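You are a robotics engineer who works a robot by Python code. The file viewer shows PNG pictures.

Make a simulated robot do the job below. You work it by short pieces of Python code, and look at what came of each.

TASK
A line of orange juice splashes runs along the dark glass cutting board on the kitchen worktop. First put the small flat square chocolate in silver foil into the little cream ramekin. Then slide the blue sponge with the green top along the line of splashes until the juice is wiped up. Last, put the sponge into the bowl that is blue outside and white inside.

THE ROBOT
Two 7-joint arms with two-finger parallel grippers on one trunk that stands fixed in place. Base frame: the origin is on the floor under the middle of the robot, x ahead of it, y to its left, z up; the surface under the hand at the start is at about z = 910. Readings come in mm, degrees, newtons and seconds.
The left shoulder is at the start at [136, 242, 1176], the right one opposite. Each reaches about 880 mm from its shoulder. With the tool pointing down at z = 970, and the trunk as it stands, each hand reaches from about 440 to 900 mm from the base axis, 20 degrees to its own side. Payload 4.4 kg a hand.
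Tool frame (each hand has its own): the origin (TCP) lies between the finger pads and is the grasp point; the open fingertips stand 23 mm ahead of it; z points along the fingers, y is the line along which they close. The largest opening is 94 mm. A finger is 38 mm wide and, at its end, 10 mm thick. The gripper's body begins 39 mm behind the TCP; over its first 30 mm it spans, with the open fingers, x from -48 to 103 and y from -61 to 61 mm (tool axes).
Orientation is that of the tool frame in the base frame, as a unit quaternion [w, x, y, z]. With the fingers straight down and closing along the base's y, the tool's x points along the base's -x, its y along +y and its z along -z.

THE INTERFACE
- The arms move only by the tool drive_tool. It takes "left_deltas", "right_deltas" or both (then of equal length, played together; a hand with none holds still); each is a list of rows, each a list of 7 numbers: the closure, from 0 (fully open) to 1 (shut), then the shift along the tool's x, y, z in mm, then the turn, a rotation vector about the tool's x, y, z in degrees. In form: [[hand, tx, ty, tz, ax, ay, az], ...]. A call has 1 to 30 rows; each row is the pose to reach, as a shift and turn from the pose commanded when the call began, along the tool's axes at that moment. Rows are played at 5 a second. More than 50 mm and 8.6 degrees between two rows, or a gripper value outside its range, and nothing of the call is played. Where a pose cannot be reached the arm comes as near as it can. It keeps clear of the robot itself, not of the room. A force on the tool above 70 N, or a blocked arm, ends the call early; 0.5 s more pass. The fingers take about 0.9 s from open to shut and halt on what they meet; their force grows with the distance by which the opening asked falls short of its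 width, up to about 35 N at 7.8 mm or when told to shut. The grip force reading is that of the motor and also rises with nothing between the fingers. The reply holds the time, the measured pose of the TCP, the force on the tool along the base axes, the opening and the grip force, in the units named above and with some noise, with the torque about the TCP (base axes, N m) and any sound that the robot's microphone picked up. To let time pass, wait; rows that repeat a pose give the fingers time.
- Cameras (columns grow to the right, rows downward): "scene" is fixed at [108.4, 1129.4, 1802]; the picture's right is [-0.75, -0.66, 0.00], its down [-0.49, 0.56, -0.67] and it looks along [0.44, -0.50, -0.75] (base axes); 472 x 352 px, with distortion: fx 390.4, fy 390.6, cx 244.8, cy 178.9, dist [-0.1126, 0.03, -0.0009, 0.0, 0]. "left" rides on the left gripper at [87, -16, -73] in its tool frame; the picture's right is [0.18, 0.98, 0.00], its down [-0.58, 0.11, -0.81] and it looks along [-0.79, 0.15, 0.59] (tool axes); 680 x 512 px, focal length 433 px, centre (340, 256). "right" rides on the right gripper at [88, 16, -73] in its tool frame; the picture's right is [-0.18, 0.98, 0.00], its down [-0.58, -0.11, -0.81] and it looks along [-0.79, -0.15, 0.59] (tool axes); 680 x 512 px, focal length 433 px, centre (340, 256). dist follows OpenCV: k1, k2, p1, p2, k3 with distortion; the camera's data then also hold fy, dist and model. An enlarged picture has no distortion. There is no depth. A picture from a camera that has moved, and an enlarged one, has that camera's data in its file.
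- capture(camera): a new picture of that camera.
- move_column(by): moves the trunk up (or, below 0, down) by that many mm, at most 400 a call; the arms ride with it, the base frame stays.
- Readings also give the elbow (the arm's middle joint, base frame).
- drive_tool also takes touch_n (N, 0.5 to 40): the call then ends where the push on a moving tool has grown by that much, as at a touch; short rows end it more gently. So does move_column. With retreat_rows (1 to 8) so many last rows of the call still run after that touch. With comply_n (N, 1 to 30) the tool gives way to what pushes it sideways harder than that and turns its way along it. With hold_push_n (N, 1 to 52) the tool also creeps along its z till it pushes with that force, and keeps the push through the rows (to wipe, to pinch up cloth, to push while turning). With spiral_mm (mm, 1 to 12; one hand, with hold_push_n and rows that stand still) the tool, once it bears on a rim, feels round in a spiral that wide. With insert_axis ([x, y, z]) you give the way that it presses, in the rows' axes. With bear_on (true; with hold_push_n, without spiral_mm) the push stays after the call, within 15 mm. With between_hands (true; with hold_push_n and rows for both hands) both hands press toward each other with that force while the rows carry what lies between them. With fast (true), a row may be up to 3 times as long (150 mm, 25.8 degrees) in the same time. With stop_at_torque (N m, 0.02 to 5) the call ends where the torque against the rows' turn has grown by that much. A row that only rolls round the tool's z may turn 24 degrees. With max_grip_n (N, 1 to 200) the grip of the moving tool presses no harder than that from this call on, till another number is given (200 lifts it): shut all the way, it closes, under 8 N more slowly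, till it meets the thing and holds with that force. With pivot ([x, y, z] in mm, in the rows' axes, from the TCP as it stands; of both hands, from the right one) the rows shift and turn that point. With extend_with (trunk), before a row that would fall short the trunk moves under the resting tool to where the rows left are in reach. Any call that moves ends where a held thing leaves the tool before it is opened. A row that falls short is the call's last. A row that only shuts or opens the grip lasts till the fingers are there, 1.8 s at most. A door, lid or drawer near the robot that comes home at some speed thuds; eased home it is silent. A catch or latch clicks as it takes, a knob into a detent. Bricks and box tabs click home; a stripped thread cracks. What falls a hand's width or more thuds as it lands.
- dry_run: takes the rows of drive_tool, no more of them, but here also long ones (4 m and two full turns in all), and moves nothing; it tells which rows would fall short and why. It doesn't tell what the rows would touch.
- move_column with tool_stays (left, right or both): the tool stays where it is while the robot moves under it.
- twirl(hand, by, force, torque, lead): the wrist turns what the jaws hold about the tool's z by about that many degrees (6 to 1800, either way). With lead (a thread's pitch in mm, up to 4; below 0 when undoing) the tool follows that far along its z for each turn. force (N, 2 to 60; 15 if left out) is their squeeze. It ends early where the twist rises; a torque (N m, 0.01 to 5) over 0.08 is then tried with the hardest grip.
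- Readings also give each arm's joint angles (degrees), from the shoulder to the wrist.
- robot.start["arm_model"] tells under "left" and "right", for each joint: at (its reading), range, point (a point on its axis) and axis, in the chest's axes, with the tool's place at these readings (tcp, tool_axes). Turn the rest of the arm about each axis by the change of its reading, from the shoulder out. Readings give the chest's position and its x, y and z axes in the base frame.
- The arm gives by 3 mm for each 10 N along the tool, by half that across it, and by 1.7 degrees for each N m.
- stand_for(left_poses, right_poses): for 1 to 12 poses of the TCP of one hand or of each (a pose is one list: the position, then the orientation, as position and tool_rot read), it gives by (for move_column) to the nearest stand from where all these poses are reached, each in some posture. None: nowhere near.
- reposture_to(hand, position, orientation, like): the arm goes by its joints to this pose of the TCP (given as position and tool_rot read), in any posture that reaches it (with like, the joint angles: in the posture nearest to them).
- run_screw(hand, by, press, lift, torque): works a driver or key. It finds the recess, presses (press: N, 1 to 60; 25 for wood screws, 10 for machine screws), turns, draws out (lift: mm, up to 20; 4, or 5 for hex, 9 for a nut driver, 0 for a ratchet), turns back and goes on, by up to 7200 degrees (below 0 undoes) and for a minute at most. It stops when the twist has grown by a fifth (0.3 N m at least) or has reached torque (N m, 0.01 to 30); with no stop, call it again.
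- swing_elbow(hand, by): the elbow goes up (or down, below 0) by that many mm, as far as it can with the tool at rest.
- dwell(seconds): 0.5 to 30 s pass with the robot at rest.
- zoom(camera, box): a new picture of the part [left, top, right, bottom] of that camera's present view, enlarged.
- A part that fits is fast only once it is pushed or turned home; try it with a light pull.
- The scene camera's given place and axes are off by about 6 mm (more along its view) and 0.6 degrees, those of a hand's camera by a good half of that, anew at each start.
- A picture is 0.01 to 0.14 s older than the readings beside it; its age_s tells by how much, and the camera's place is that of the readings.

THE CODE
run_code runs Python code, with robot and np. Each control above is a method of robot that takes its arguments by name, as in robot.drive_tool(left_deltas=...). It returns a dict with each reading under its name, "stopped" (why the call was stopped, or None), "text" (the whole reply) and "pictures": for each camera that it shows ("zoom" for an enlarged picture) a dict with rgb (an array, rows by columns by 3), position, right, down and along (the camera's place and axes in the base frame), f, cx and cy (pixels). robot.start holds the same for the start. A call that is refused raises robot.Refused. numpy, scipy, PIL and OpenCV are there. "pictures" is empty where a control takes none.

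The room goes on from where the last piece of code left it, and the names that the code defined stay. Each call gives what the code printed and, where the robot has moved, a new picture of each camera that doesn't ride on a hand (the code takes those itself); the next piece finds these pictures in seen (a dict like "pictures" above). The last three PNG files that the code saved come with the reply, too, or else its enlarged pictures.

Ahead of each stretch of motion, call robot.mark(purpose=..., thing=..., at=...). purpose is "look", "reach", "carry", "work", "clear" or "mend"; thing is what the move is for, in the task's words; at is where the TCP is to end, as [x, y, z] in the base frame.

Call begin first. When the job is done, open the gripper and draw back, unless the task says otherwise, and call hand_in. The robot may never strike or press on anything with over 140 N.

Request:
begin()

```text
The code runs in /workdir/runs/start0.
t: 0.0
left_position: [408.9, 496.5, 1291.4]
left_tool_rot: [0.001, 0.0, 1.0, 0.0]
left_ft_force: [0.0, 0.7, -0.5]
left_ft_torque: [0.03, 0.04, 0.01]
left_opening: 93.8
left_finger_force: 0.0
left_joint angles: [54.1, 139.3, -31.2, 110.3, 133.7, -91.1, 7.0]
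left_elbow: [60.6, 514.7, 1420.5]
right_position: [387.0, 49.0, 1263.9]
right_tool_rot: [-0.001, 0.0, 1.0, 0.0]
right_ft_force: [-0.7, -0.1, 0.6]
right_ft_torque: [0.04, 0.01, -0.01]
right_opening: 93.9
right_finger_force: 0.0
right_joint angles: [117.2, 33.1, -48.7, 115.4, -63.0, 107.2, -64.4]
right_elbow: [500.4, -255.9, 1308.5]
trunk travel left (down, up): [-185.0, 203.0]
chest position: [98.1, -0.8, 1178.0]
chest axes: [[0.9662, 0.0, -0.2577], [0.0, 1.0, 0.0], [0.2577, 0.0, 0.9662]]
at 0 s; pictures: scene
```

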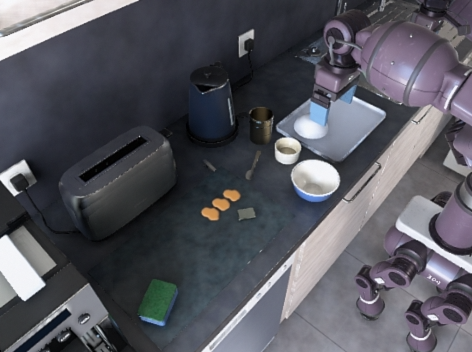

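```python
from PIL import Image
import cv2
print(robot.start.keys())
print(robot.start['arm_model'])
def save(p,name):
    Image.fromarray(np.asarray(p['rgb']).astype(np.uint8)).save(name)
S0=robot.start['pictures']['scene']
print({k:v for k,v in S0.items() if k!='rgb'})
r=robot.capture(camera='left'); L0=r['pictures']['left']; save(L0,'l0.png')
print({k:v for k,v in L0.items() if k!='rgb'})
r=robot.capture(camera='right'); R0=r['pictures']['right']; save(R0,'r0.png')
r=robot.zoom(camera='scene',box=[110,110,370,340]); Z0=r['pictures']['zoom']; save(Z0,'z0.png')
print({k:v for k,v in Z0.items() if k!='rgb'}, Z0['rgb'].shape)
```

```text
dict_keys(['stopped', 'text', 't', 'left_position', 'left_tool_rot', 'left_ft_force', 'left_ft_torque', 'left_opening', 'left_finger_force', 'left_joint angles', 'left_elbow', 'right_position', 'right_tool_rot', 'right_ft_force', 'right_ft_torque', 'right_opening', 'right_finger_force', 'right_joint angles', 'right_elbow', 'trunk travel left (down, up)', 'chest position', 'chest axes', 'pictures', 'arm_model'])
{'left': {'at': [54.06, 139.33, -31.24, 110.33, 133.67, -91.08, 7.03], 'range': [[-66.0, 170.0], [-23.0, 147.0], [-147.0, 147.0], [2.0, 144.0], [-164.0, 164.0], [-115.0, 115.0], [-172.0, 172.0]], 'point': [[20.0, 170.8, 0.0], [37.7, 242.1, 8.6], [-10.7, 322.6, 70.2], [-96.4, 514.7, 229.7], [5.7, 524.0, 281.9], [229.8, 495.3, 346.5], [244.1, 495.3, 293.4]], 'axis': [[0.0, -0.9553, -0.2955], [0.587, -0.2393, 0.7735], [0.4307, -0.7167, -0.5485], [0.2817, 0.6842, -0.6727], [-0.9536, 0.1222, -0.275], [-0.1179, -0.9925, -0.0323], [-0.2589, -0.0007, 0.9659]], 'slides': [False, False, False, False, False, False, False], 'tcp': [271.8, 495.4, 190.1], 'tool_axes': [[-0.9659, -0.0001, -0.2589], [-0.0003, 1.0, 0.0006], [0.2589, 0.0007, -0.9659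]]}, 'right': {'at': [117.24, 33.09, -48.66, 115.37, -62.99, 107.23, -64.45], 'range': [[-66.0, 170.0], [-23.0, 147.0], [-147.0, 147.0], [2.0, 144.0], [-164.0, 164.0], [-115.0, 115.0], [-172.0, 172.0]], 'point': [[20.0, -170.8, 0.0], [39.4, -235.4, 30.4], [135.5, -250.1, 86.7], [355.8, -256.4, 232.0], [326.2, -152.8, 272.3], [214.7, 49.7, 314.7], [228.8, 49.7, 261.6]], 'axis': [[0.0, -0.9553, 0.2955], [0.4577, -0.2628, -0.8494], [0.8551, -0.1316, 0.5014], [-0.5045, -0.4341, 0.7464], [-0.4744, 0.8616, 0.1805], [-0.8719, -0.4315, -0.2317], [0.2568, 0.0001, -0.9665]], 'slides': [False, False, False, False, False, False, False], 'tcp': [256.3, 49.7, 158.2], 'tool_axes': [[-0.9665, -0.0002, -0.2568], [-0.0002, 1.0, 0.0], [0.2568, 0.0001, -0.9665]]}}
{'position': array([ 108.4, 1129.4, 1802. ]), 'right': array([-0.7538, -0.6571,  0.    ]), 'down': array([-0.4907,  0.5629, -0.6651]), 'along': array([ 0.437 , -0.5014, -0.7467]), 'f': 390.4, 'cx': 244.8, 'cy': 178.9, 'fy': 390.6, 'dist': array([-0.1126,  0.03  , -0.0009,  0.    ,  0.    ]), 'model': 'radial', 'age_s': 0.048}
{'position': array([ 320.9,  479. , 1365.1]), 'right': array([-1.850e-01,  9.828e-01,  3.000e-04]), 'down': array([0.5802, 0.109 , 0.8072]), 'along': array([ 0.7932,  0.1495, -0.5903]), 'f': 433.4, 'cx': 340.0, 'cy': 256.0, 'age_s': 0.015}
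{'position': array([ 108.4, 1129.4, 1802. ]), 'right': array([-0.7538, -0.6571,  0.    ]), 'down': array([-0.4907,  0.5629, -0.6651]), 'along': array([ 0.437 , -0.5014, -0.7467]), 'f': 578.8, 'cx': 243.4, 'cy': 103.6, 'age_s': 0.048} (351, 472, 3)
at 0 s; pictures: l0.png, r0.png, z0.png
```

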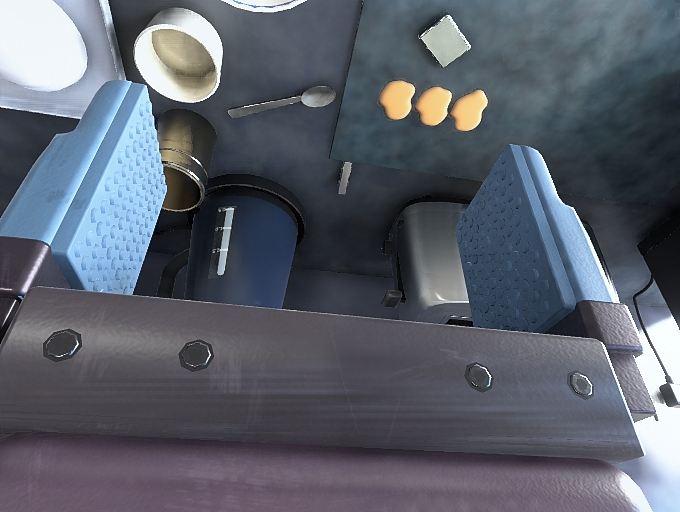

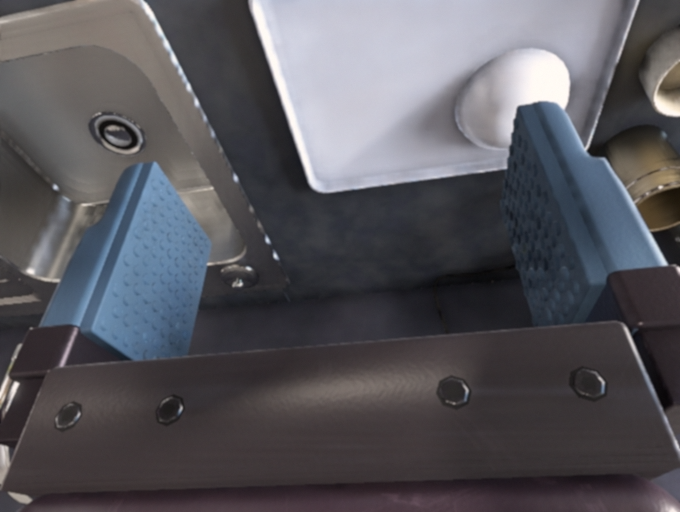

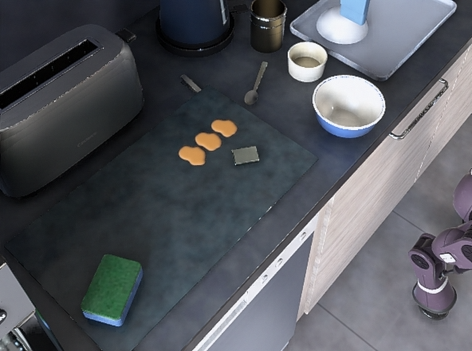

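```python
def zoom(cam,box,name,scale=1):
    p=robot.zoom(camera=cam,box=box)['pictures']['zoom']
    im=Image.fromarray(np.asarray(p['rgb']).astype(np.uint8))
    if scale!=1:
        im=im.resize((im.width*scale,im.height*scale),Image.BICUBIC)
        p=dict(p); p['rgb']=np.array(im); p['f']*=scale; p['cx']=(p['cx']+.5)*scale-.5; p['cy']=(p['cy']+.5)*scale-.5
    im.save(name); print(name,im.size,p['f'],p['cx'],p['cy'])
    return p
ZA=zoom('scene',[190,170,280,237],'za.png',2)
ZB=zoom('scene',[255,125,365,207],'zb.png',2)
ZC=zoom('scene',[115,268,205,335],'zc.png',2)
```

```text
za.png (944, 702) 4069.6 574.9 93.1
zb.png (944, 702) 3303.2 -85.9 461.7
zc.png (944, 702) 3838.2 1327.7 -881.7
at 0 s; pictures: za.png, zb.png, zc.png
```

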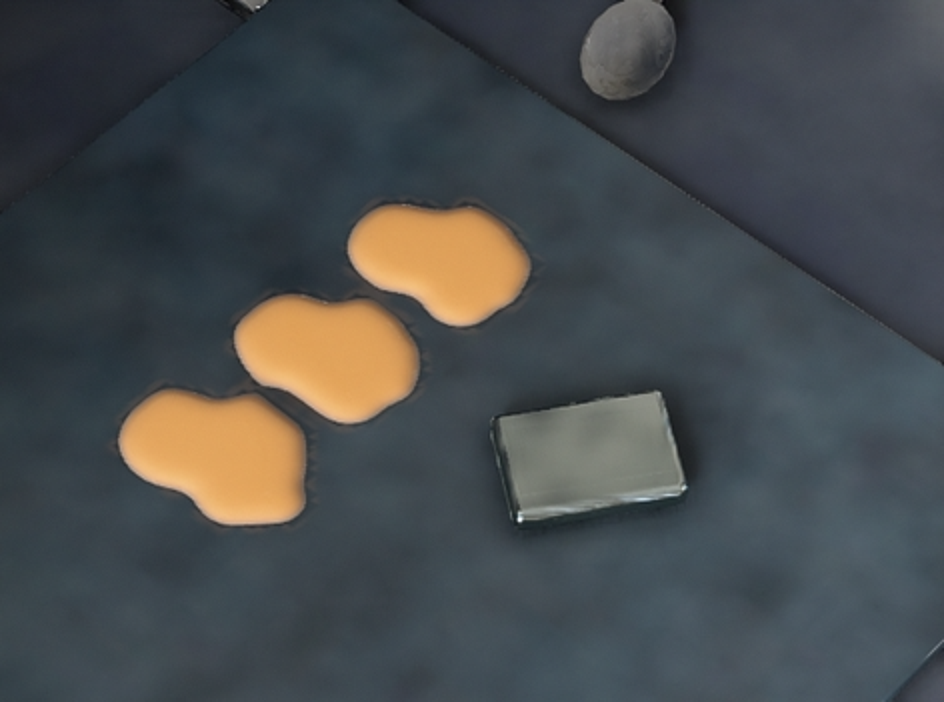

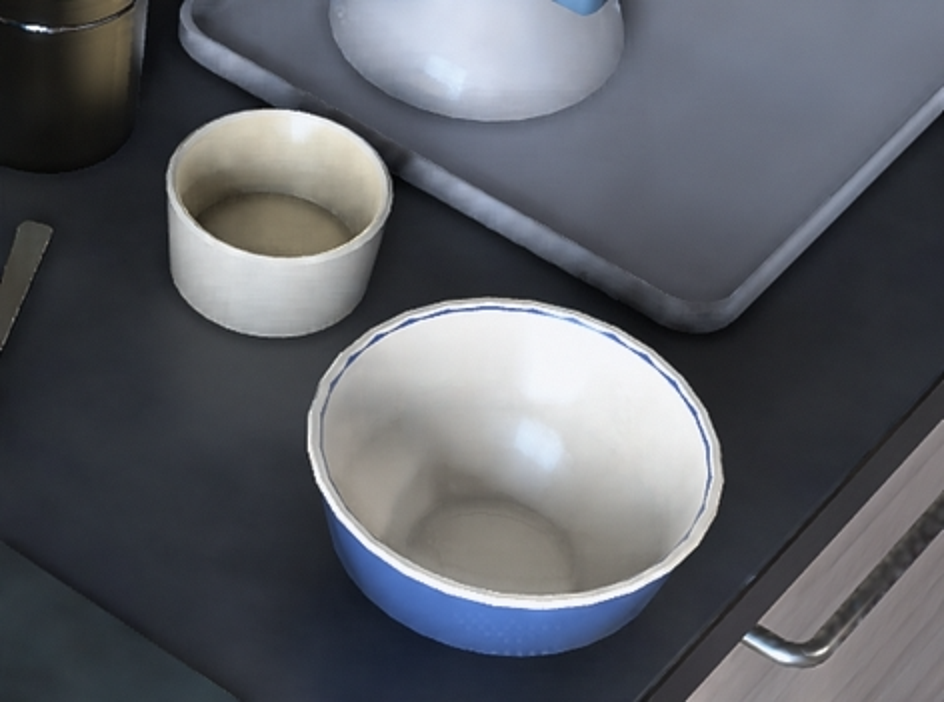

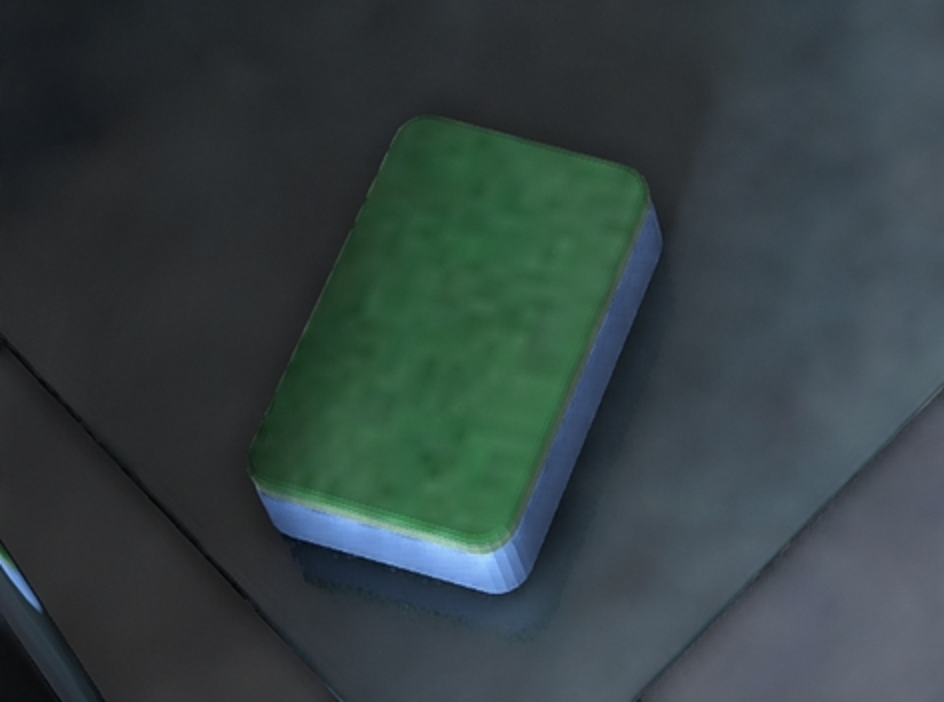

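```python
LA=zoom('left',[350,0,540,143],'la.png')
LB=zoom('left',[120,0,320,150],'lb.png')
LC=zoom('left',[280,100,440,220],'lc.png')
```

```text
la.png (680, 512) 1551.3 -35.8 916.2
lb.png (680, 512) 1473.7 748.0 870.4
lc.png (680, 512) 1842.1 255.0 664.0
at 0 s; pictures: la.png, lb.png, lc.png
```

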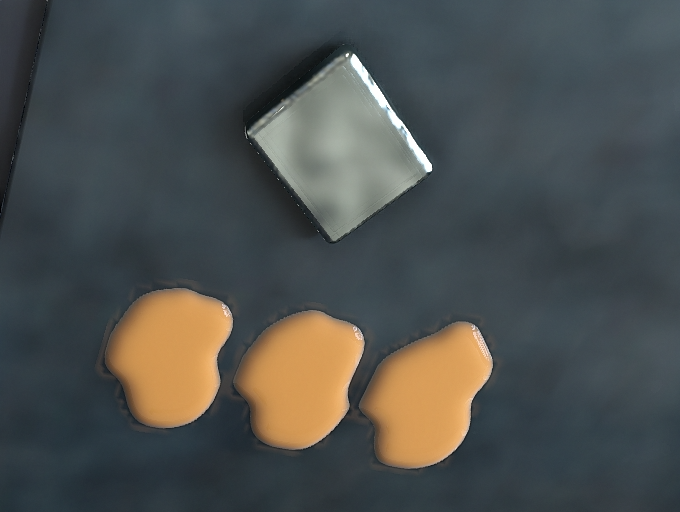

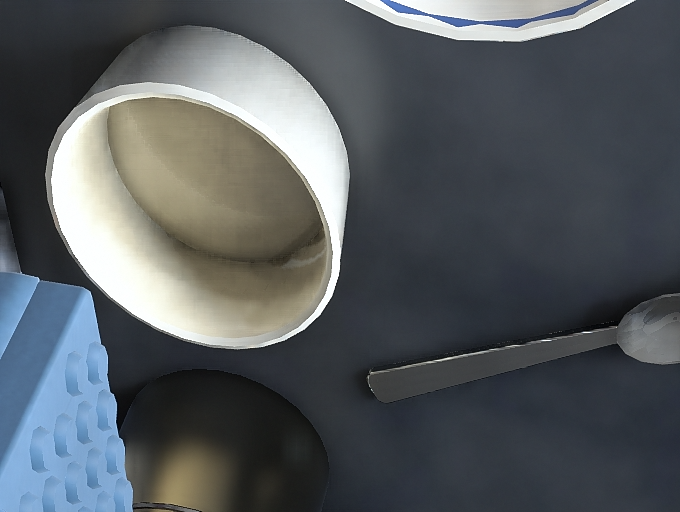

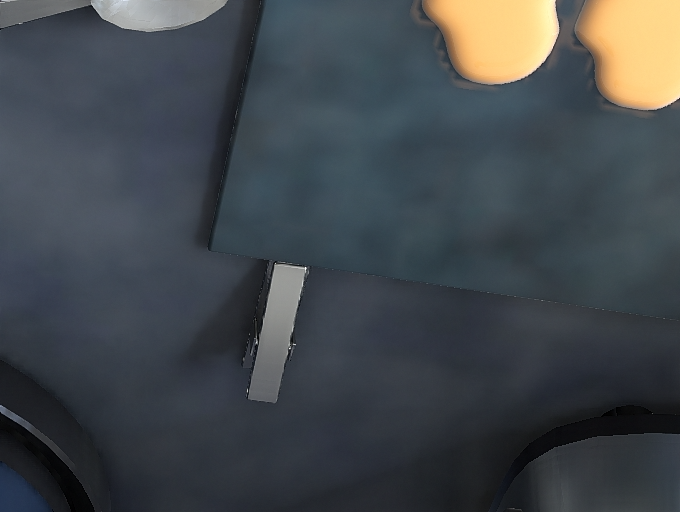

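```python
np.set_printoptions(precision=1,suppress=True)
def ray(p,uv):
    if 'dist' in p and p.get('dist') is not None:
        K=np.array([[p['f'],0,p['cx']],[0,p['fy'],p['cy']],[0,0,1]])
        x,y=cv2.undistortPoints(np.array([[uv]],float),K,np.array(p['dist']))[0,0]
    else:
        x=(uv[0]-p['cx'])/p['f']; y=(uv[1]-p['cy'])/p['f']
    d=np.array(p['along'])+x*np.array(p['right'])+y*np.array(p['down'])
    return np.array(p['position'],float),d/np.linalg.norm(d)
def onz(p,uv,z):
    o,d=ray(p,uv); return o+d*(z-o[2])/d[2]
def tri(*obs):
    A=np.zeros((3,3));b=np.zeros(3);rs=[]
    for p,uv in obs:
        o,d=ray(p,uv);M=np.eye(3)-np.outer(d,d);A+=M;b+=M@o;rs.append((o,M))
    X=np.linalg.solve(A,b)
    return X,[round(float(np.linalg.norm(M@(X-o))),1) for o,M in rs]
def proj(p,X):
    v=np.array(X)-p['position'];z=v@p['along']
    return np.array([p['cx']+p['f']*(v@p['right'])/z,p['cy']+p['f']*(v@p['down'])/z])
def blobs(p,minA=100):
    a=np.asarray(p['rgb']).astype(int)
    m=((a[...,0]-a[...,2]>55)&(a[...,0]>130)).astype(np.uint8)
    n,l,st,c=cv2.connectedComponentsWithStats(m)
    return [(c[i],st[i,4],l==i) for i in range(1,n) if st[i,4]>minA]
bs=sorted(blobs(ZA),key=lambda b:-b[0][0]); bl=sorted(blobs(LA),key=lambda b:b[0][0])
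for a,b in zip(bs,bl):
    print(tri((ZA,a[0]),(LA,b[0])), onz(ZA,a[0],915),onz(LA,b[0],915))
print('choc')
cs=[(497,417),(659,391),(686,488),(517,520)]
cl=[(333,241),(248,133),(349,52),(432,168)]
for a,b in zip(cs,cl): print(tri((ZA,a),(LA,b)),onz(ZA,a,922),onz(LA,b,922))
print('spoon',tri((ZA,(628,48)),(L0,(319,96))))
print('board corner',onz(LC,(210,249),915))
print('sponge')
for uv in [(412,107),(654,172),(503,555),(240,480)]: print(onz(ZC,uv,945))
print('board')
for uv in [(209,86),(318,161),(4,247)]: print(onz(Z0,uv,915))
```

```text
(array([613.7, 604.1, 909.6]), [3.6, 3.6]) [614.8 605.9 915. ] [606.  602.3 915. ]
(array([613.8, 649.8, 910.1]), [3.7, 3.7]) [615.2 651.2 915. ] [606.3 647.5 915. ]
(array([612.3, 694.8, 910.6]), [3.8, 3.8]) [614.1 695.8 915. ] [605.1 692.  915. ]
choc
(array([560.8, 639.1, 917.4]), [3.3, 3.3]) [562.2 640.8 922. ] [554.6 637.  922. ]
(array([534.1, 602.7, 916.5]), [3.1, 3.1]) [534.9 605.2 922. ] [528.  600.8 922. ]
(array([507.2, 622.9, 916.8]), [3.3, 3.3]) [508.5 625.3 922. ] [501.6 620.7 922. ]
(array([534.7, 660.1, 915.7]), [3.5, 3.5]) [535.5 662.7 922. ] [527.9 656.9 922. ]
spoon (array([624.6, 510.2, 912.8]), [3.6, 3.6])
board corner [709.7 537.8 915. ]
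sponge
[566.2 943.  945. ]
[509.2 915.9 945. ]
[ 465.9 1000.7  945. ]
[ 524.  1028.7  945. ]
board
[714.9 544.  915. ]
[426.2 550.6 915. ]
[ 718.8 1041.7  915. ]
at 0 s; pictures: none, as the robot has not moved
```

```python
from scipy.optimize import least_squares
def circ(P):
    P=np.array(P)[:,:2];A=np.c_[2*P,np.ones(len(P))];s=np.linalg.lstsq(A,(P**2).sum(1),rcond=None)[0]
    r=np.sqrt(s[2]+s[0]**2+s[1]**2);return s[:2],round(r,1),round(np.std(np.linalg.norm(P-s[:2],axis=1)),2)
ram_s=[(167,180),(190,135),(275,108),(350,128),(393,185),(365,240),(280,265),(205,238)]
ram_l=[(46,180),(75,107),(150,83),(250,114),(320,190),(340,260),(310,325),(235,349),(140,320),(70,250)]
for z in [945,950,955,960,965]:
    print(z,circ([onz(ZB,u,z) for u in ram_s]),circ([onz(LB,u,z) for u in ram_l]))
print('base',circ([onz(ZB,u,908) for u in [(172,275),(200,315),(270,337),(330,325),(365,290)]]),circ([onz(LB,u,908) for u in [(130,45),(190,25),(260,45),(320,95),(349,165)]]))
bowl_s=[(308,435),(330,365),(400,315),(490,297),(600,319),(690,390),(723,480),(690,555),(620,595),(530,609),(430,585),(345,520)]
for z in [960,970,980,990]:
    print(z,circ([onz(ZB,u,z) for u in bowl_s]),[onz(LB,u,z) for u in [(348,0),(490,41),(634,0)]])
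print('bowl floor',circ([onz(ZB,u,915) for u in [(408,545),(430,512),(485,498),(545,515),(578,565)]]))
ZD=zoom('scene',[0,170,240,350],'zd.png',2)
ZE=zoom('scene',[228,200,268,230],'ze.png',2)
LE=zoom('left',[400,5,490,73],'le.png')
```

```text
945 (array([598.1, 358.3]), np.float64(42.3), np.float64(0.43)) (array([592. , 360.5]), np.float64(42.3), np.float64(0.34))
950 (array([595.2, 362.8]), np.float64(42.0), np.float64(0.43)) (array([588.8, 361.9]), np.float64(41.8), np.float64(0.34))
955 (array([592.3, 367.3]), np.float64(41.8), np.float64(0.43)) (array([585.6, 363.3]), np.float64(41.3), np.float64(0.33))
960 (array([589.5, 371.8]), np.float64(41.5), np.float64(0.42)) (array([582.3, 364.7]), np.float64(40.8), np.float64(0.33))
965 (array([586.6, 376.3]), np.float64(41.3), np.float64(0.42)) (array([579.1, 366.1]), np.float64(40.3), np.float64(0.32))
base (array([595.2, 364.4]), np.float64(37.8), np.float64(0.21)) (array([588.5, 362.2]), np.float64(37.9), np.float64(0.14))
960 (array([450.6, 423.4]), np.float64(71.0), np.float64(0.76)) [array([511., 410., 960.]), array([514.4, 446.5, 960. ]), array([497.4, 482.5, 960. ])]
970 (array([446.5, 431.8]), np.float64(70.1), np.float64(0.75)) [array([506.3, 411.8, 970. ]), array([509.6, 447.3, 970. ]), array([493. , 482.4, 970. ])]
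980 (array([442.5, 440.2]), np.float64(69.3), np.float64(0.74)) [array([501.6, 413.5, 980. ]), array([504.9, 448.1, 980. ]), array([488.7, 482.3, 980. ])]
990 (array([438.4, 448.5]), np.float64(68.4), np.float64(0.73)) [array([496.9, 415.2, 990. ]), array([500.1, 448.9, 990. ]), array([484.3, 482.2, 990. ])]
bowl floor (array([444.1, 436. ]), np.float64(29.9), np.float64(0.23))
zd.png (944, 702) 1427.6 955.1 33.7
ze.png (944, 702) 9079.0 397.3 -490.1
le.png (680, 512) 3263.5 -450.6 1889.9
at 0 s; pictures: zd.png, ze.png, le.png
```

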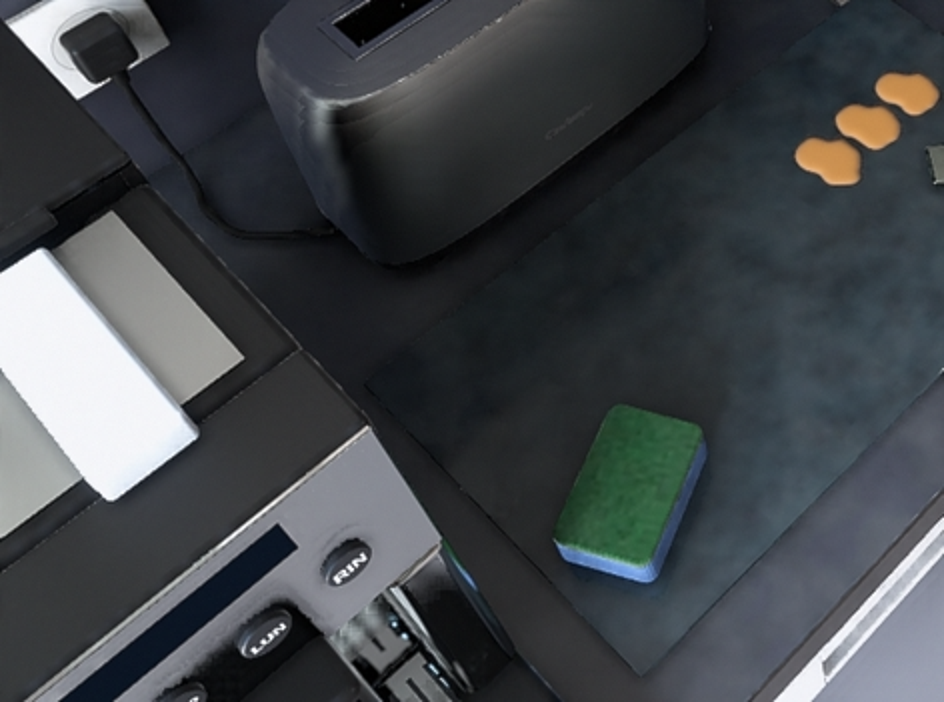

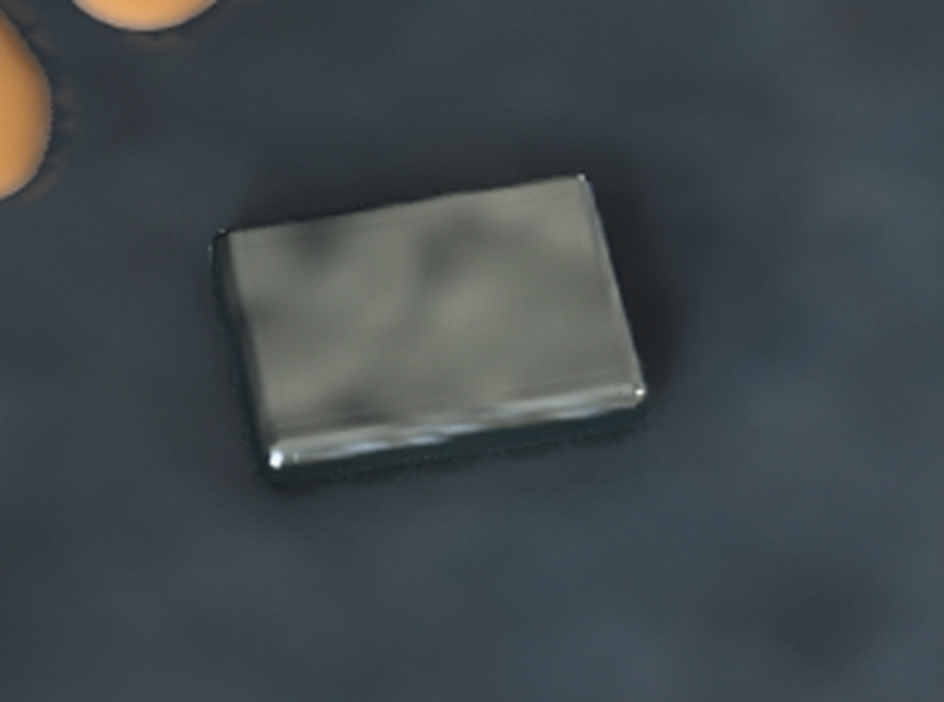

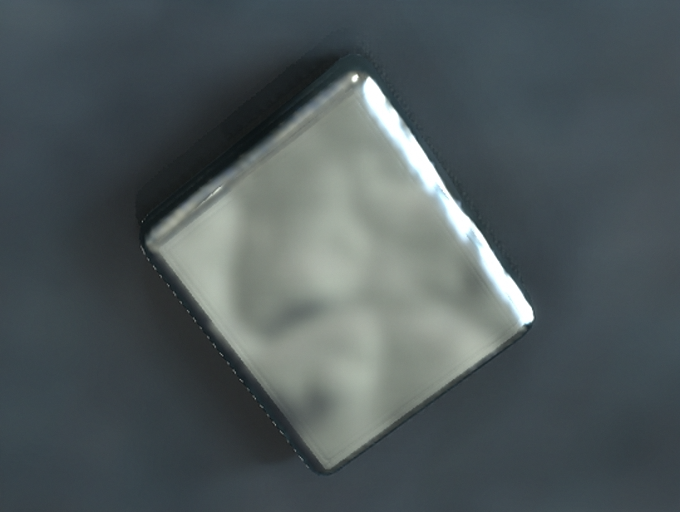

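```python
from scipy.spatial.transform import Rotation as Rot, Slerp
def q2R(q): return Rot.from_quat([q[1],q[2],q[3],q[0]])
def R2q(R):
    q=R.as_quat(); return [float(q[3]),float(q[0]),float(q[1]),float(q[2])]
RD=q2R([0,0,1,0])
def down(yaw): return Rot.from_euler('z',yaw,degrees=True)*RD
def pose(p,R): return [float(x) for x in p]+R2q(R)
def sf(ps):
    try:
        r=robot.stand_for(left_poses=ps); return r['text']
    except Exception as e: return str(e)
print(sf([pose([531,631,937],down(53))]))
print(sf([pose([590,363,945],down(53))]))
for yaw in [-63,117,27]:
    print(yaw,sf([pose([513,970,945],down(yaw))]))
for t in [10,20,30,40]:
    print(t,sf([pose([513,970,945],down(117)*Rot.from_euler('y',-t,degrees=True))]),sf([pose([513,970,945],down(-63)*Rot.from_euler('y',t,degrees=True))]))
print((down(117)*Rot.from_euler('y',-20,degrees=True)).as_matrix().round(2)*100)
ZF=zoom('scene',[290,50,390,135],'zf.png',2)
ZG=zoom('scene',[0,0,472,352],'zg.png',2)
```

```text
by: 0.0
by: 0.0
-63 by: None
117 by: None
27 by: None
10 by: None by: None
20 by: None by: None
30 by: None by: None
40 by: None by: None
[[ 43. -89. -16.]
 [-84. -45.  30.]
 [-34.   0. -94.]]
zf.png (944, 702) 3102.0 -300.5 1051.7
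zg.png (944, 702) 729.6 488.5 356.3
at 0 s; pictures: scene, zf.png, zg.png
```

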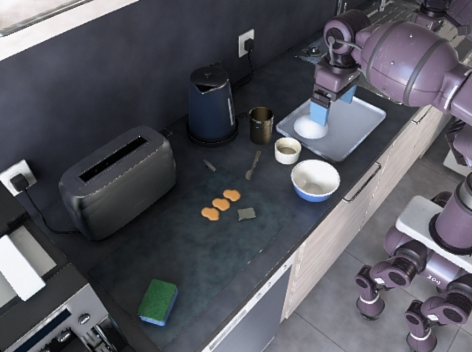

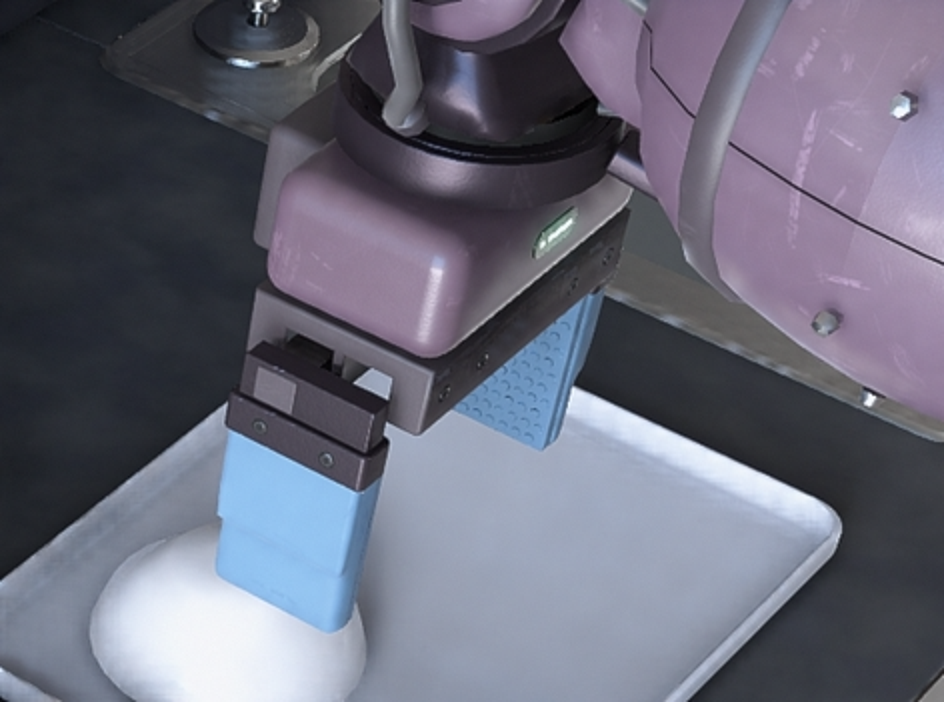

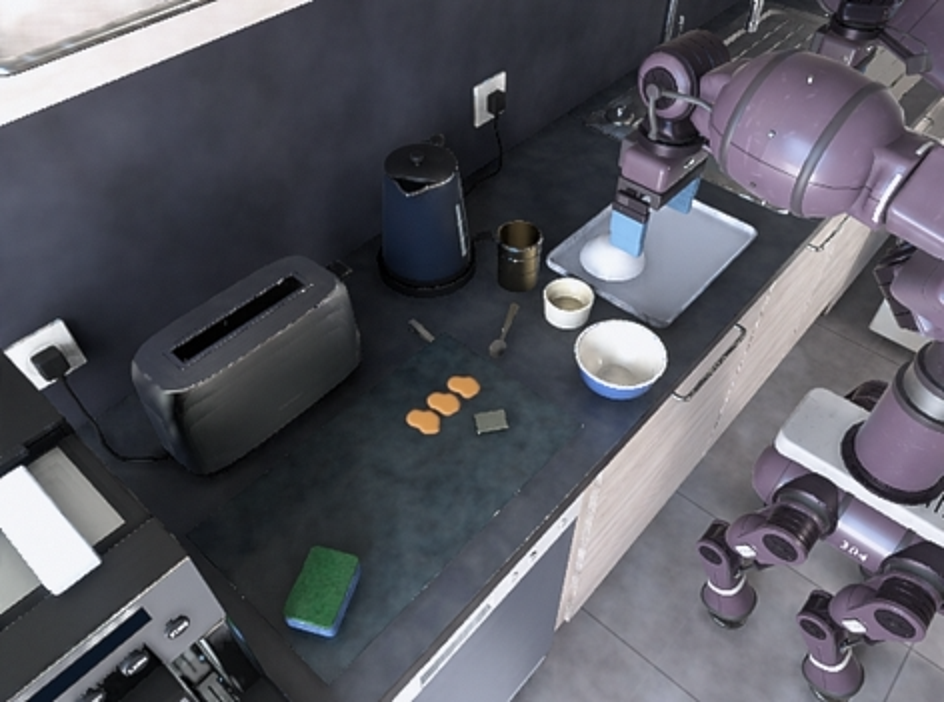

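```python
AM=robot.start['arm_model']['left']
at=np.array(AM['at']);PT=np.array(AM['point']);AX=np.array(AM['axis']);RG=np.array(AM['range'])
state=robot.start
print(state['chest position'],state['chest axes'])
def fk(q,st=None):
    st=st or state
    C=np.array(st['chest axes']).T; c=np.array(st['chest position'])
    R=np.eye(3);t=np.zeros(3);pts=[]
    for i in range(7):
        pts.append(c+C@(R@PT[i]+t))
        Ri=Rot.from_rotvec(AX[i]/np.linalg.norm(AX[i])*np.radians(q[i]-at[i])).as_matrix()
        t=t+R@(PT[i]-Ri@PT[i]);R=R@Ri
    return c+C@(R@np.array(AM['tcp'])+t), Rot.from_matrix(C@R@np.array(AM['tool_axes']).T), np.array(pts)
print(fk(at))
cmdP=np.array(state['left_position'],float);cmdR=q2R(state['left_tool_rot'])
def rows_for(wps,P=None,R=None):
    P=cmdP if P is None else P; R=cmdR if R is None else R
    return [[float(g)]+list(map(float,R.inv().apply(np.array(p)-P)))+list(map(float,(R.inv()*r).as_rotvec(degrees=True))) for g,p,r in wps]
for yaw,t in [(117,0),(117,-20),(27,0),(27,-30),(27,-45),(62,-30),(62,-45)]:
    R=down(yaw)*Rot.from_euler('y',t,degrees=True)
    print(yaw,t,robot.dry_run(left_deltas=rows_for([(0,[513,970,945],R)]))['text'], sf([pose([513,970,945],R)]))
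```

```text
[98.1, -0.8, 1178.0] [[0.9662, 0.0, -0.2577], [0.0, 1.0, 0.0], [0.2577, 0.0, 0.9662]]
(array([ 409.7,  494.6, 1291.6]), Rotation.from_matrix(array([[-1., -0.,  0.],
                            [-0.,  1.,  0.],
                            [-0.,  0., -1.]])), array([[ 117.4,  170. , 1172.8],
       [ 136.7,  241.3, 1176.6],
       [ 105.9,  321.8, 1248.6],
       [  64.2,  513.9, 1424.8],
       [ 176.3,  523.2, 1448.9],
       [ 409.4,  494.5, 1453.6],
       [ 409.6,  494.5, 1398.6]]))
117 0 left hand would fall short: row 1 (row 1: the arm is stretched; short by 121.0 mm and 24.0 degrees; no clear posture reaches the last pose from here; with extend_with the robot looks for a place from which the rows are in reach) by: None
117 -20 left hand would fall short: row 1 (row 1: the arm is stretched; short by 80.0 mm and 15.0 degrees; no clear posture reaches the last pose from here; with extend_with the robot looks for a place from which the rows are in reach) by: None
27 0 left hand would fall short: row 1 (row 1: the arm is stretched; short by 122.0 mm and 6.0 degrees; no clear posture reaches the last pose from here; with extend_with the robot looks for a place from which the rows are in reach) by: None
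27 -30 left hand would fall short: row 1 (row 1: the arm is stretched; short by 49.0 mm and 3.0 degrees; the last pose is in reach with the trunk moved by -150.0 mm; with extend_with the robot looks for a place from which the rows are in reach) by: None
27 -45 left hand would fall short: row 1 (row 1: joint 5 at its end (1 is at the shoulder); short by 20.0 mm and 2.0 degrees; the last pose is in reach with the trunk moved by -50.0 mm; with extend_with the robot looks for a place from which the rows are in reach) by: None
62 -30 left hand would fall short: row 1 (row 1: the arm is stretched; short by 26.0 mm and 3.0 degrees; the last pose is in reach with the trunk moved by -50.0 mm; with extend_with the robot looks for a place from which the rows are in reach) by: None
62 -45 every row is in reach by: -100.0
at 0 s; pictures: scene
```

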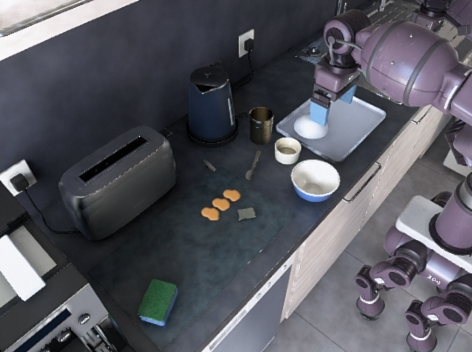

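```python
import re
def Ry(t): return Rot.from_euler('y',t,degrees=True)
def Rx(t): return Rot.from_euler('x',t,degrees=True)
def short(txt):
    if 'every row' in txt: return 'OK'
    m=re.search(r'trunk moved by (-?[\d.]+)',txt)
    if m: return 'T'+m.group(1)
    if 'no clear posture' in txt: return '--'
    return txt
ax=np.array([-0.448,0.894,0])
for off in [0,20]:
  for yaw in [-63,-73,-83,-93]:
    out=[]
    for t in [20,30,40,50,60]:
        R=down(yaw)*Ry(t)
        out.append(short(robot.dry_run(left_deltas=rows_for([(0,np.array([513,970,947])-off*ax,R)]))['text']))
    print(off,yaw,out)
print((down(-63)*Ry(40)).as_matrix()*100)
```

```text
0 -63 ['--', '--', 'T-100.0', 'T-100.0', 'T-100.0']
0 -73 ['--', 'T-100.0', 'T-100.0', 'T-50.0', 'T-150.0']
0 -83 ['--', 'T-100.0', 'T-50.0', 'T-150.0', 'OK']
0 -93 ['--', 'T-100.0', 'T-50.0', 'OK', 'OK']
20 -63 ['--', 'T-100.0', 'T-100.0', 'T-50.0', 'T-50.0']
20 -73 ['T-150.0', 'T-100.0', 'T-50.0', 'T-150.0', 'T-100.0']
20 -83 ['T-150.0', 'T-50.0', 'T-50.0', 'OK', 'OK']
20 -93 ['T-100.0', 'T-50.0', 'OK', 'OK', 'OK']
[[-34.8  89.1 -29.2]
 [ 68.3  45.4  57.3]
 [ 64.3   0.  -76.6]]
at 0 s; pictures: scene
```

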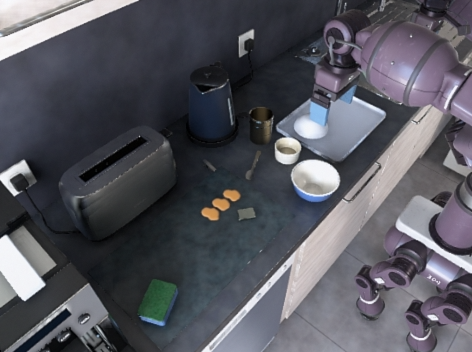

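```python
for off in [0,10,20]:
  print(off,[sf([pose(np.array([513,970,947])-off*ax,down(-63)*Ry(t))]) for t in [30,35,40,45,50]])
ps=[pose([531,631,937],down(53)),pose([590,363,945],down(25)),pose([610,750,947],down(-90)*Ry(35)),pose([610,570,947],down(-90)*Ry(35)),pose([443,437,970],down(-90)*Ry(35)),pose([513,970,945],down(62)*Ry(-45))]
print(sf(ps),[sf([p]) for p in ps])
print('machine base',onz(ZD,(520,660),910),onz(ZD,(560,700),910))
for z in [1100,1200,1250,1300]: print(z,onz(ZD,(370,425),z),onz(ZD,(441,543),z),onz(ZD,(140,185),z))
print('board',[onz(ZD,u,912) for u in [(366,386),(641,673)]])
print('tin',circ([onz(LB,u,908) for u in [(130,405),(160,378),(205,369),(260,388),(310,430),(328,470)]]),onz(ZG,(519,290),908))
print('tin top',tri((ZG,(519,236)),(L0,(181,187))))
print('toaster',onz(ZG,(200,474),908),onz(ZG,(358,365),908))
print('faucet',onz(ZG,(755,35),910),onz(ZG,(672,35),910),onz(ZG,(617,118),910))
print('counter edge',onz(ZG,(385,700),908),onz(ZG,(690,365),908))
ZH=zoom('scene',[300,0,472,128],'zh.png',2)
```

```text
0 ['by: None', 'by: None', 'by: None', 'by: None', 'by: None']
10 ['by: None', 'by: None', 'by: None', 'by: None', 'by: None']
20 ['by: None', 'by: None', 'by: None', 'by: None', 'by: None']
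by: None ['by: 0.0', 'by: 0.0', 'by: -100.0', 'by: 0.0', 'by: 0.0', 'by: -100.0']
machine base [ 496.2 1082.9  910. ] [ 459.9 1081.5  910. ]
1100 [ 570.4 1070.6 1100. ] [ 488.9 1083.8 1100. ] [ 808.8 1072.2 1100. ]
1200 [ 504.6 1079.  1200. ] [ 434.7 1090.3 1200. ] [ 709.1 1080.4 1200. ]
1250 [ 471.7 1083.2 1250. ] [ 407.6 1093.5 1250. ] [ 659.2 1084.4 1250. ]
1300 [ 438.8 1087.4 1300. ] [ 380.5 1096.8 1300. ] [ 609.3 1088.5 1300. ]
board [array([ 721. , 1040.2,  912. ]), array([ 434.8, 1040.1,  912. ])]
tin (array([709.6, 351. ]), np.float64(37.0), np.float64(0.61)) [694.7 373.8 908. ]
tin top (array([ 705. ,  364.4, 1012.7]), [5.2, 5.2])
toaster [795.  971.6 908. ] [778.9 682.6 908. ]
faucet [ 850.9 -815.2  910. ] [1019.5 -668.3  910. ] [ 891. -220.  910.]
counter edge [ 372.2 1008.8  908. ] [372.5 328.4 908. ]
zh.png (944, 702) 1980.4 -279.3 961.1
at 0 s; pictures: scene, zh.png
```

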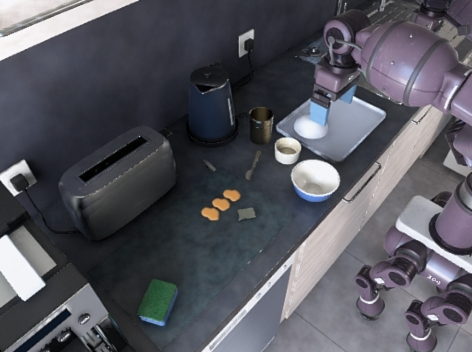

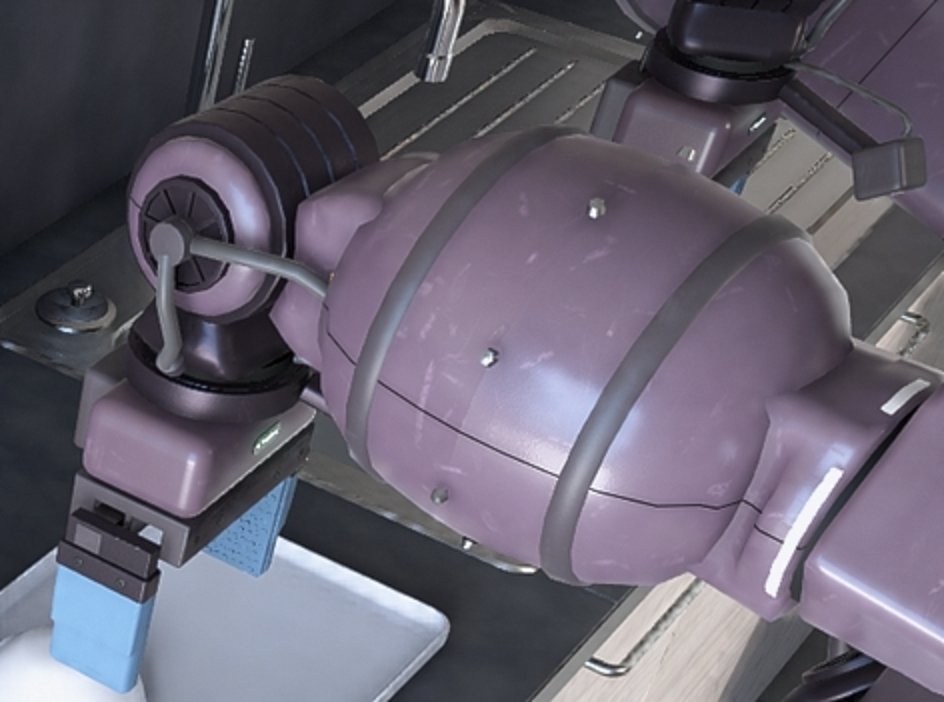

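```python
def onplane(p,uv,i,val):
    o,d=ray(p,uv);return o+d*(val-o[i])/d[i]
print('knob',tri((ZH,(76,318)),(R0,(238,275))))
print('drain',[onz(R0,(118,133),z) for z in (720,760)])
for y in [-300,-400,-500,-600]:
    print(y,onplane(ZH,(432,78),1,y),onplane(ZH,(207,105),1,y))
RA=zoom('right',[0,150,300,376],'ra.png')
LF=zoom('left',[0,50,320,291],'lf.png')
LG=zoom('left',[400,130,680,341],'lg.png')
```

```text
knob (array([ 888.6, -226.2,  908.3]), [3.2, 3.2])
drain [array([ 698.4, -399.6,  720. ]), array([ 672.5, -369.5,  760. ])]
-300 [ 665.3 -300.  1151.1] [ 840.4 -300.  1077.6]
-400 [ 704.2 -400.  1105.5] [ 891.6 -400.  1026.9]
-500 [ 743.2 -500.  1060. ] [ 942.8 -500.   976.3]
-600 [ 782.1 -600.  1014.4] [ 994.1 -600.   925.6]
ra.png (680, 512) 982.0 770.3 240.1
lf.png (680, 512) 920.8 722.3 437.6
lg.png (680, 512) 1051.8 -145.0 305.7
at 0 s; pictures: ra.png, lf.png, lg.png
```

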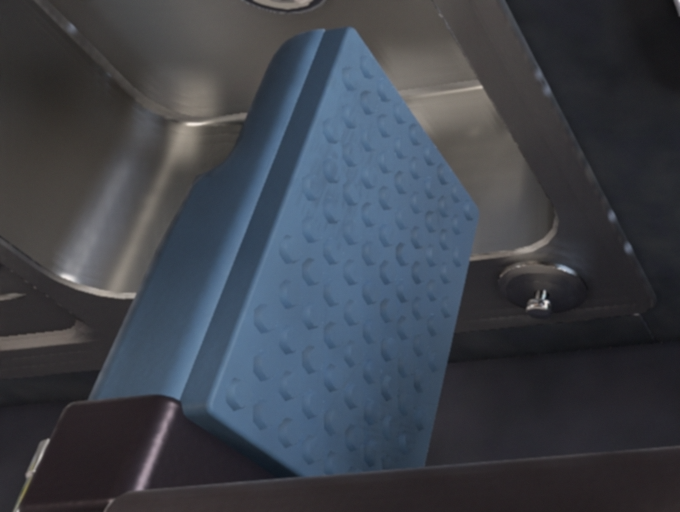

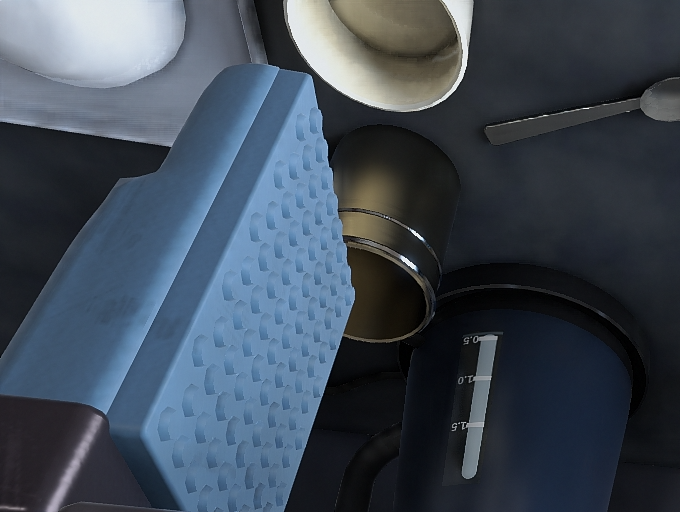

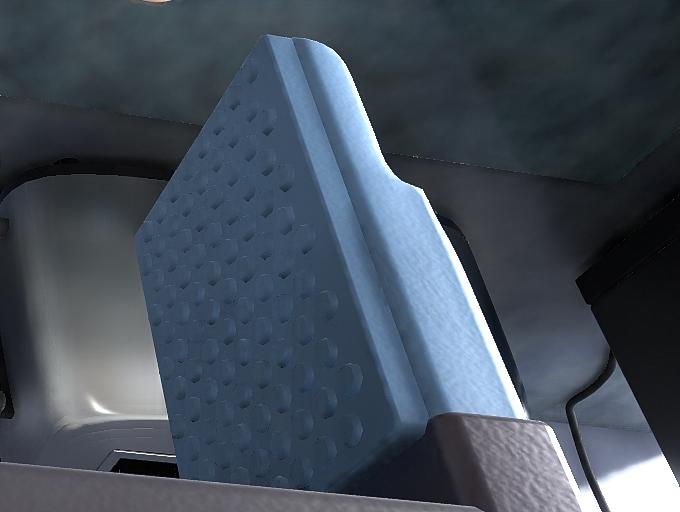

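```python
def totool(p,P,R):
    q=dict(p);q['position']=R.inv().apply(np.array(p['position'])-P)
    for k in ['right','down','along']: q[k]=R.inv().apply(p[k])
    return q
TF=totool(LF,cmdP,cmdR);TG=totool(LG,cmdP,cmdR)
print(TF['position'])
print('inner -y',[onplane(TF,u,1,-47) for u in [(311,74),(355,297),(143,432)]])
print('inner +y',[onplane(TG,u,1,47) for u in [(265,35),(135,237),(398,428)]])
print('outer -y',[onplane(TF,u,0,17) for u in [(225,68),(158,172),(120,179),(0,365)]])
print('outer +y',[onplane(TG,u,0,17) for u in [(335,50),(392,172),(422,190),(526,418)]])
def path(keys,step=35,astep=6.5,ease=True,n=None):
    # keys: list of (g,p,R) after the present pose; smooth spline through them
    from scipy.interpolate import PchipInterpolator
    G=[cmdG]+[k[0] for k in keys];P=[cmdP]+[np.array(k[1],float) for k in keys];Rs=[cmdR]+[k[2] for k in keys]
    s=[0]
    for i in range(1,len(P)):
        s.append(s[-1]+max(np.linalg.norm(P[i]-P[i-1])/step,np.degrees((Rs[i-1].inv()*Rs[i]).magnitude())/astep,1e-3))
    s=np.array(s)
    if n is None: n=int(np.ceil(s[-1]))+(2 if ease else 0)
    w=np.ones(n)
    if ease and n>=4: w[0]=.45;w[1]=.85;w[-1]=.3;w[-2]=.7
    u=np.clip(np.cumsum(w)/w.sum()*s[-1],0,s[-1])
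    Pi=PchipInterpolator(s,np.array(P))(u);Ri=Slerp(s,Rot.concatenate(Rs))(u);Gi=np.interp(u,s,G)
    return [(Gi[i],Pi[i],Ri[i]) for i in range(n)]
cmdG=0.0
def show(r):
    print({k:r[k] for k in ['stopped','t','left_position','left_ft_force','left_ft_torque','left_opening','left_finger_force','left_joint angles','left_elbow','chest position'] if k in r})
def go(wps,**kw):
    global cmdP,cmdR,cmdG,state
    r=robot.drive_tool(left_deltas=rows_for(wps),**kw);state=r
    if r['stopped']:
        cmdP=np.array(r['left_position'],float);cmdR=q2R(r['left_tool_rot'])
    else:
        cmdP=np.array(wps[-1][1],float);cmdR=wps[-1][2]
    cmdG=wps[-1][0]
    print(r['text'].split('right_position')[0]); print('chest',r['chest position'],'stopped',r['stopped'],'rot err',(q2R(r['left_tool_rot'])*wps[-1][2].inv()).as_rotvec(degrees=True))
    for l in r['text'].splitlines():
        if 'sound' in l.lower(): print(l)
    return r
def dry(wps): 
    t=robot.dry_run(left_deltas=rows_for(wps))['text'];print(len(wps),t);return t
def gopen(w): return 1-w/94
w=path([(gopen(60),[528,629,1005],down(53.5))])
dry(w)
dry(path([(gopen(60),[528,629,1005],down(53.5)),(.6,[528,629,937],down(53.5)),(.6,[528,629,1020],down(53.5)),(.6,[588,363,1020],down(25)),(.6,[588,363,945],down(25))],step=45,astep=8.5))
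```

```text
[ 87.9 -17.5 -73.9]
inner -y [array([ 30.6, -47. ,   6.9]), array([ -0.6, -47. ,   7.5]), array([ 31. , -47. , -36.3])]
inner +y [array([15. , 47. , 28.3]), array([-24.7,  47. ,  29. ]), array([ 14.2,  47. , -25.9])]
outer -y [array([ 17. , -63.2,  24.7]), array([ 17. , -64. ,   5.4]), array([ 17. , -67. ,   3.5]), array([ 17. , -67.6, -21.7])]
outer +y [array([17. , 54. , 24.7]), array([17. , 54.9,  5. ]), array([17. , 57.8,  2.8]), array([ 17. ,  58.4, -25.2])]
12 every row is in reach
21 every row is in reach
at 0 s; pictures: scene
```

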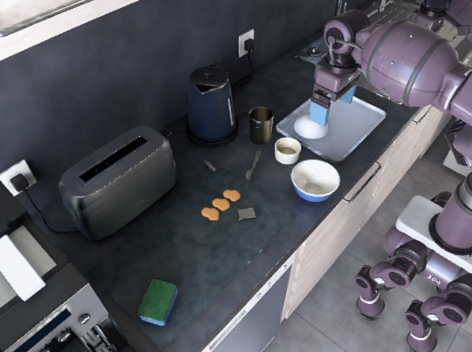

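```python
obs=[(TF,(311,74),(19,-47,23)),(TF,(355,297),(-19,-47,23)),(TG,(265,35),(19,47,23)),(TG,(135,237),(-19,47,23))]
def corr(p,x):
    q=dict(p);q['position']=np.array([87.3,-16.4,-73.2])+x[:3];Rr=Rot.from_rotvec(x[3:6],degrees=True)
    for k in ['right','down','along']: q[k]=Rr.apply(p[k])
    return q
def res(x):
    out=[]
    for p,uv,X in obs:
        X=np.array(X,float);X[0]+=np.sign(X[0])*x[6];X[1]+=np.sign(X[1])*x[7]
        out+=list((proj(corr(p,x),X)-uv)/2)
    return np.r_[out,x[:3]/3.5,x[3:6]/.35,x[6:8]/1]
s=least_squares(res,np.zeros(8));print(s.x*10,s.fun);CX=s.x
print([sf([p,ps[-1]]) for p in ps[:-1]])
for yaw in [-90,-63,-30,0]:
    print(yaw,[sf([pose([443,437,z],down(yaw)*Ry(t)),ps[-1]]) for t,z in [(35,970),(20,970),(35,1050)]])
```

```text
[-7.5 36.9  6.3  1.2 -1.7 -1.8 -7.1  5.7] [ 0.6 -0.  -0.7  0.4 -0.3 -0.4  0.4  0.1 -0.2  1.1  0.2  0.3 -0.5 -0.5
 -0.7  0.6]
['by: -100.0', 'by: -100.0', 'by: -100.0', 'by: -100.0', 'by: None']
-90 ['by: None', 'by: -100.0', 'by: -100.0']
-63 ['by: -100.0', 'by: -100.0', 'by: -100.0']
-30 ['by: -100.0', 'by: -100.0', 'by: -100.0']
0 ['by: -100.0', 'by: -100.0', 'by: -100.0']
at 0 s; pictures: scene
```

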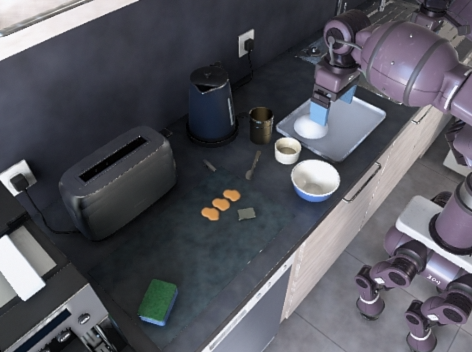

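```python
P0=cmdP.copy();Rq0=cmdR
robot.mark(purpose='reach',thing='small flat square chocolate in silver foil',at=[529,632,938])
r=robot.move_column(by=-120);state=r;print(r['text'])
cmdP=np.array(r['left_position'],float);cmdR=q2R(r['left_tool_rot'])
```

```text
t: 1.6
left_position: [404.0, 495.5, 1208.2]
left_tool_rot: [0.006, -0.001, 1.0, 0.0]
left_ft_force: [-0.7, -0.8, -0.1]
left_ft_torque: [0.02, -0.06, -0.04]
left_opening: 93.8
left_finger_force: 0.0
left_joint angles: [95.4, 146.8, -45.9, 117.9, 130.6, -100.7, 9.5]
left_elbow: [70.9, 525.9, 1282.8]
right_position: [399.3, 50.0, 1166.1]
right_tool_rot: [-0.028, -0.001, 1.0, 0.001]
right_ft_force: [-1.3, 0.7, -0.5]
right_ft_torque: [0.01, -0.05, 0.02]
right_opening: 93.9
right_finger_force: 0.0
right_joint angles: [131.0, 31.3, -45.5, 120.6, -59.5, 108.3, -52.9]
right_elbow: [578.7, -224.4, 1190.7]
right hand out of reach, approached as far as the arm can: row 1 (row 1: the arm would meet the robot's body; short by 34.0 mm and 0.0 degrees)
trunk travel left (down, up): [-100.0, 289.0]
chest position: [161.7, -0.2, 1092.9]
chest axes: [[0.8546, 0.0003, -0.5193], [-0.0002, 1.0, 0.0002], [0.5193, -0.0001, 0.8546]]
the right hand was carried 15.0 mm aside
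at 2 s; pictures: scene
```

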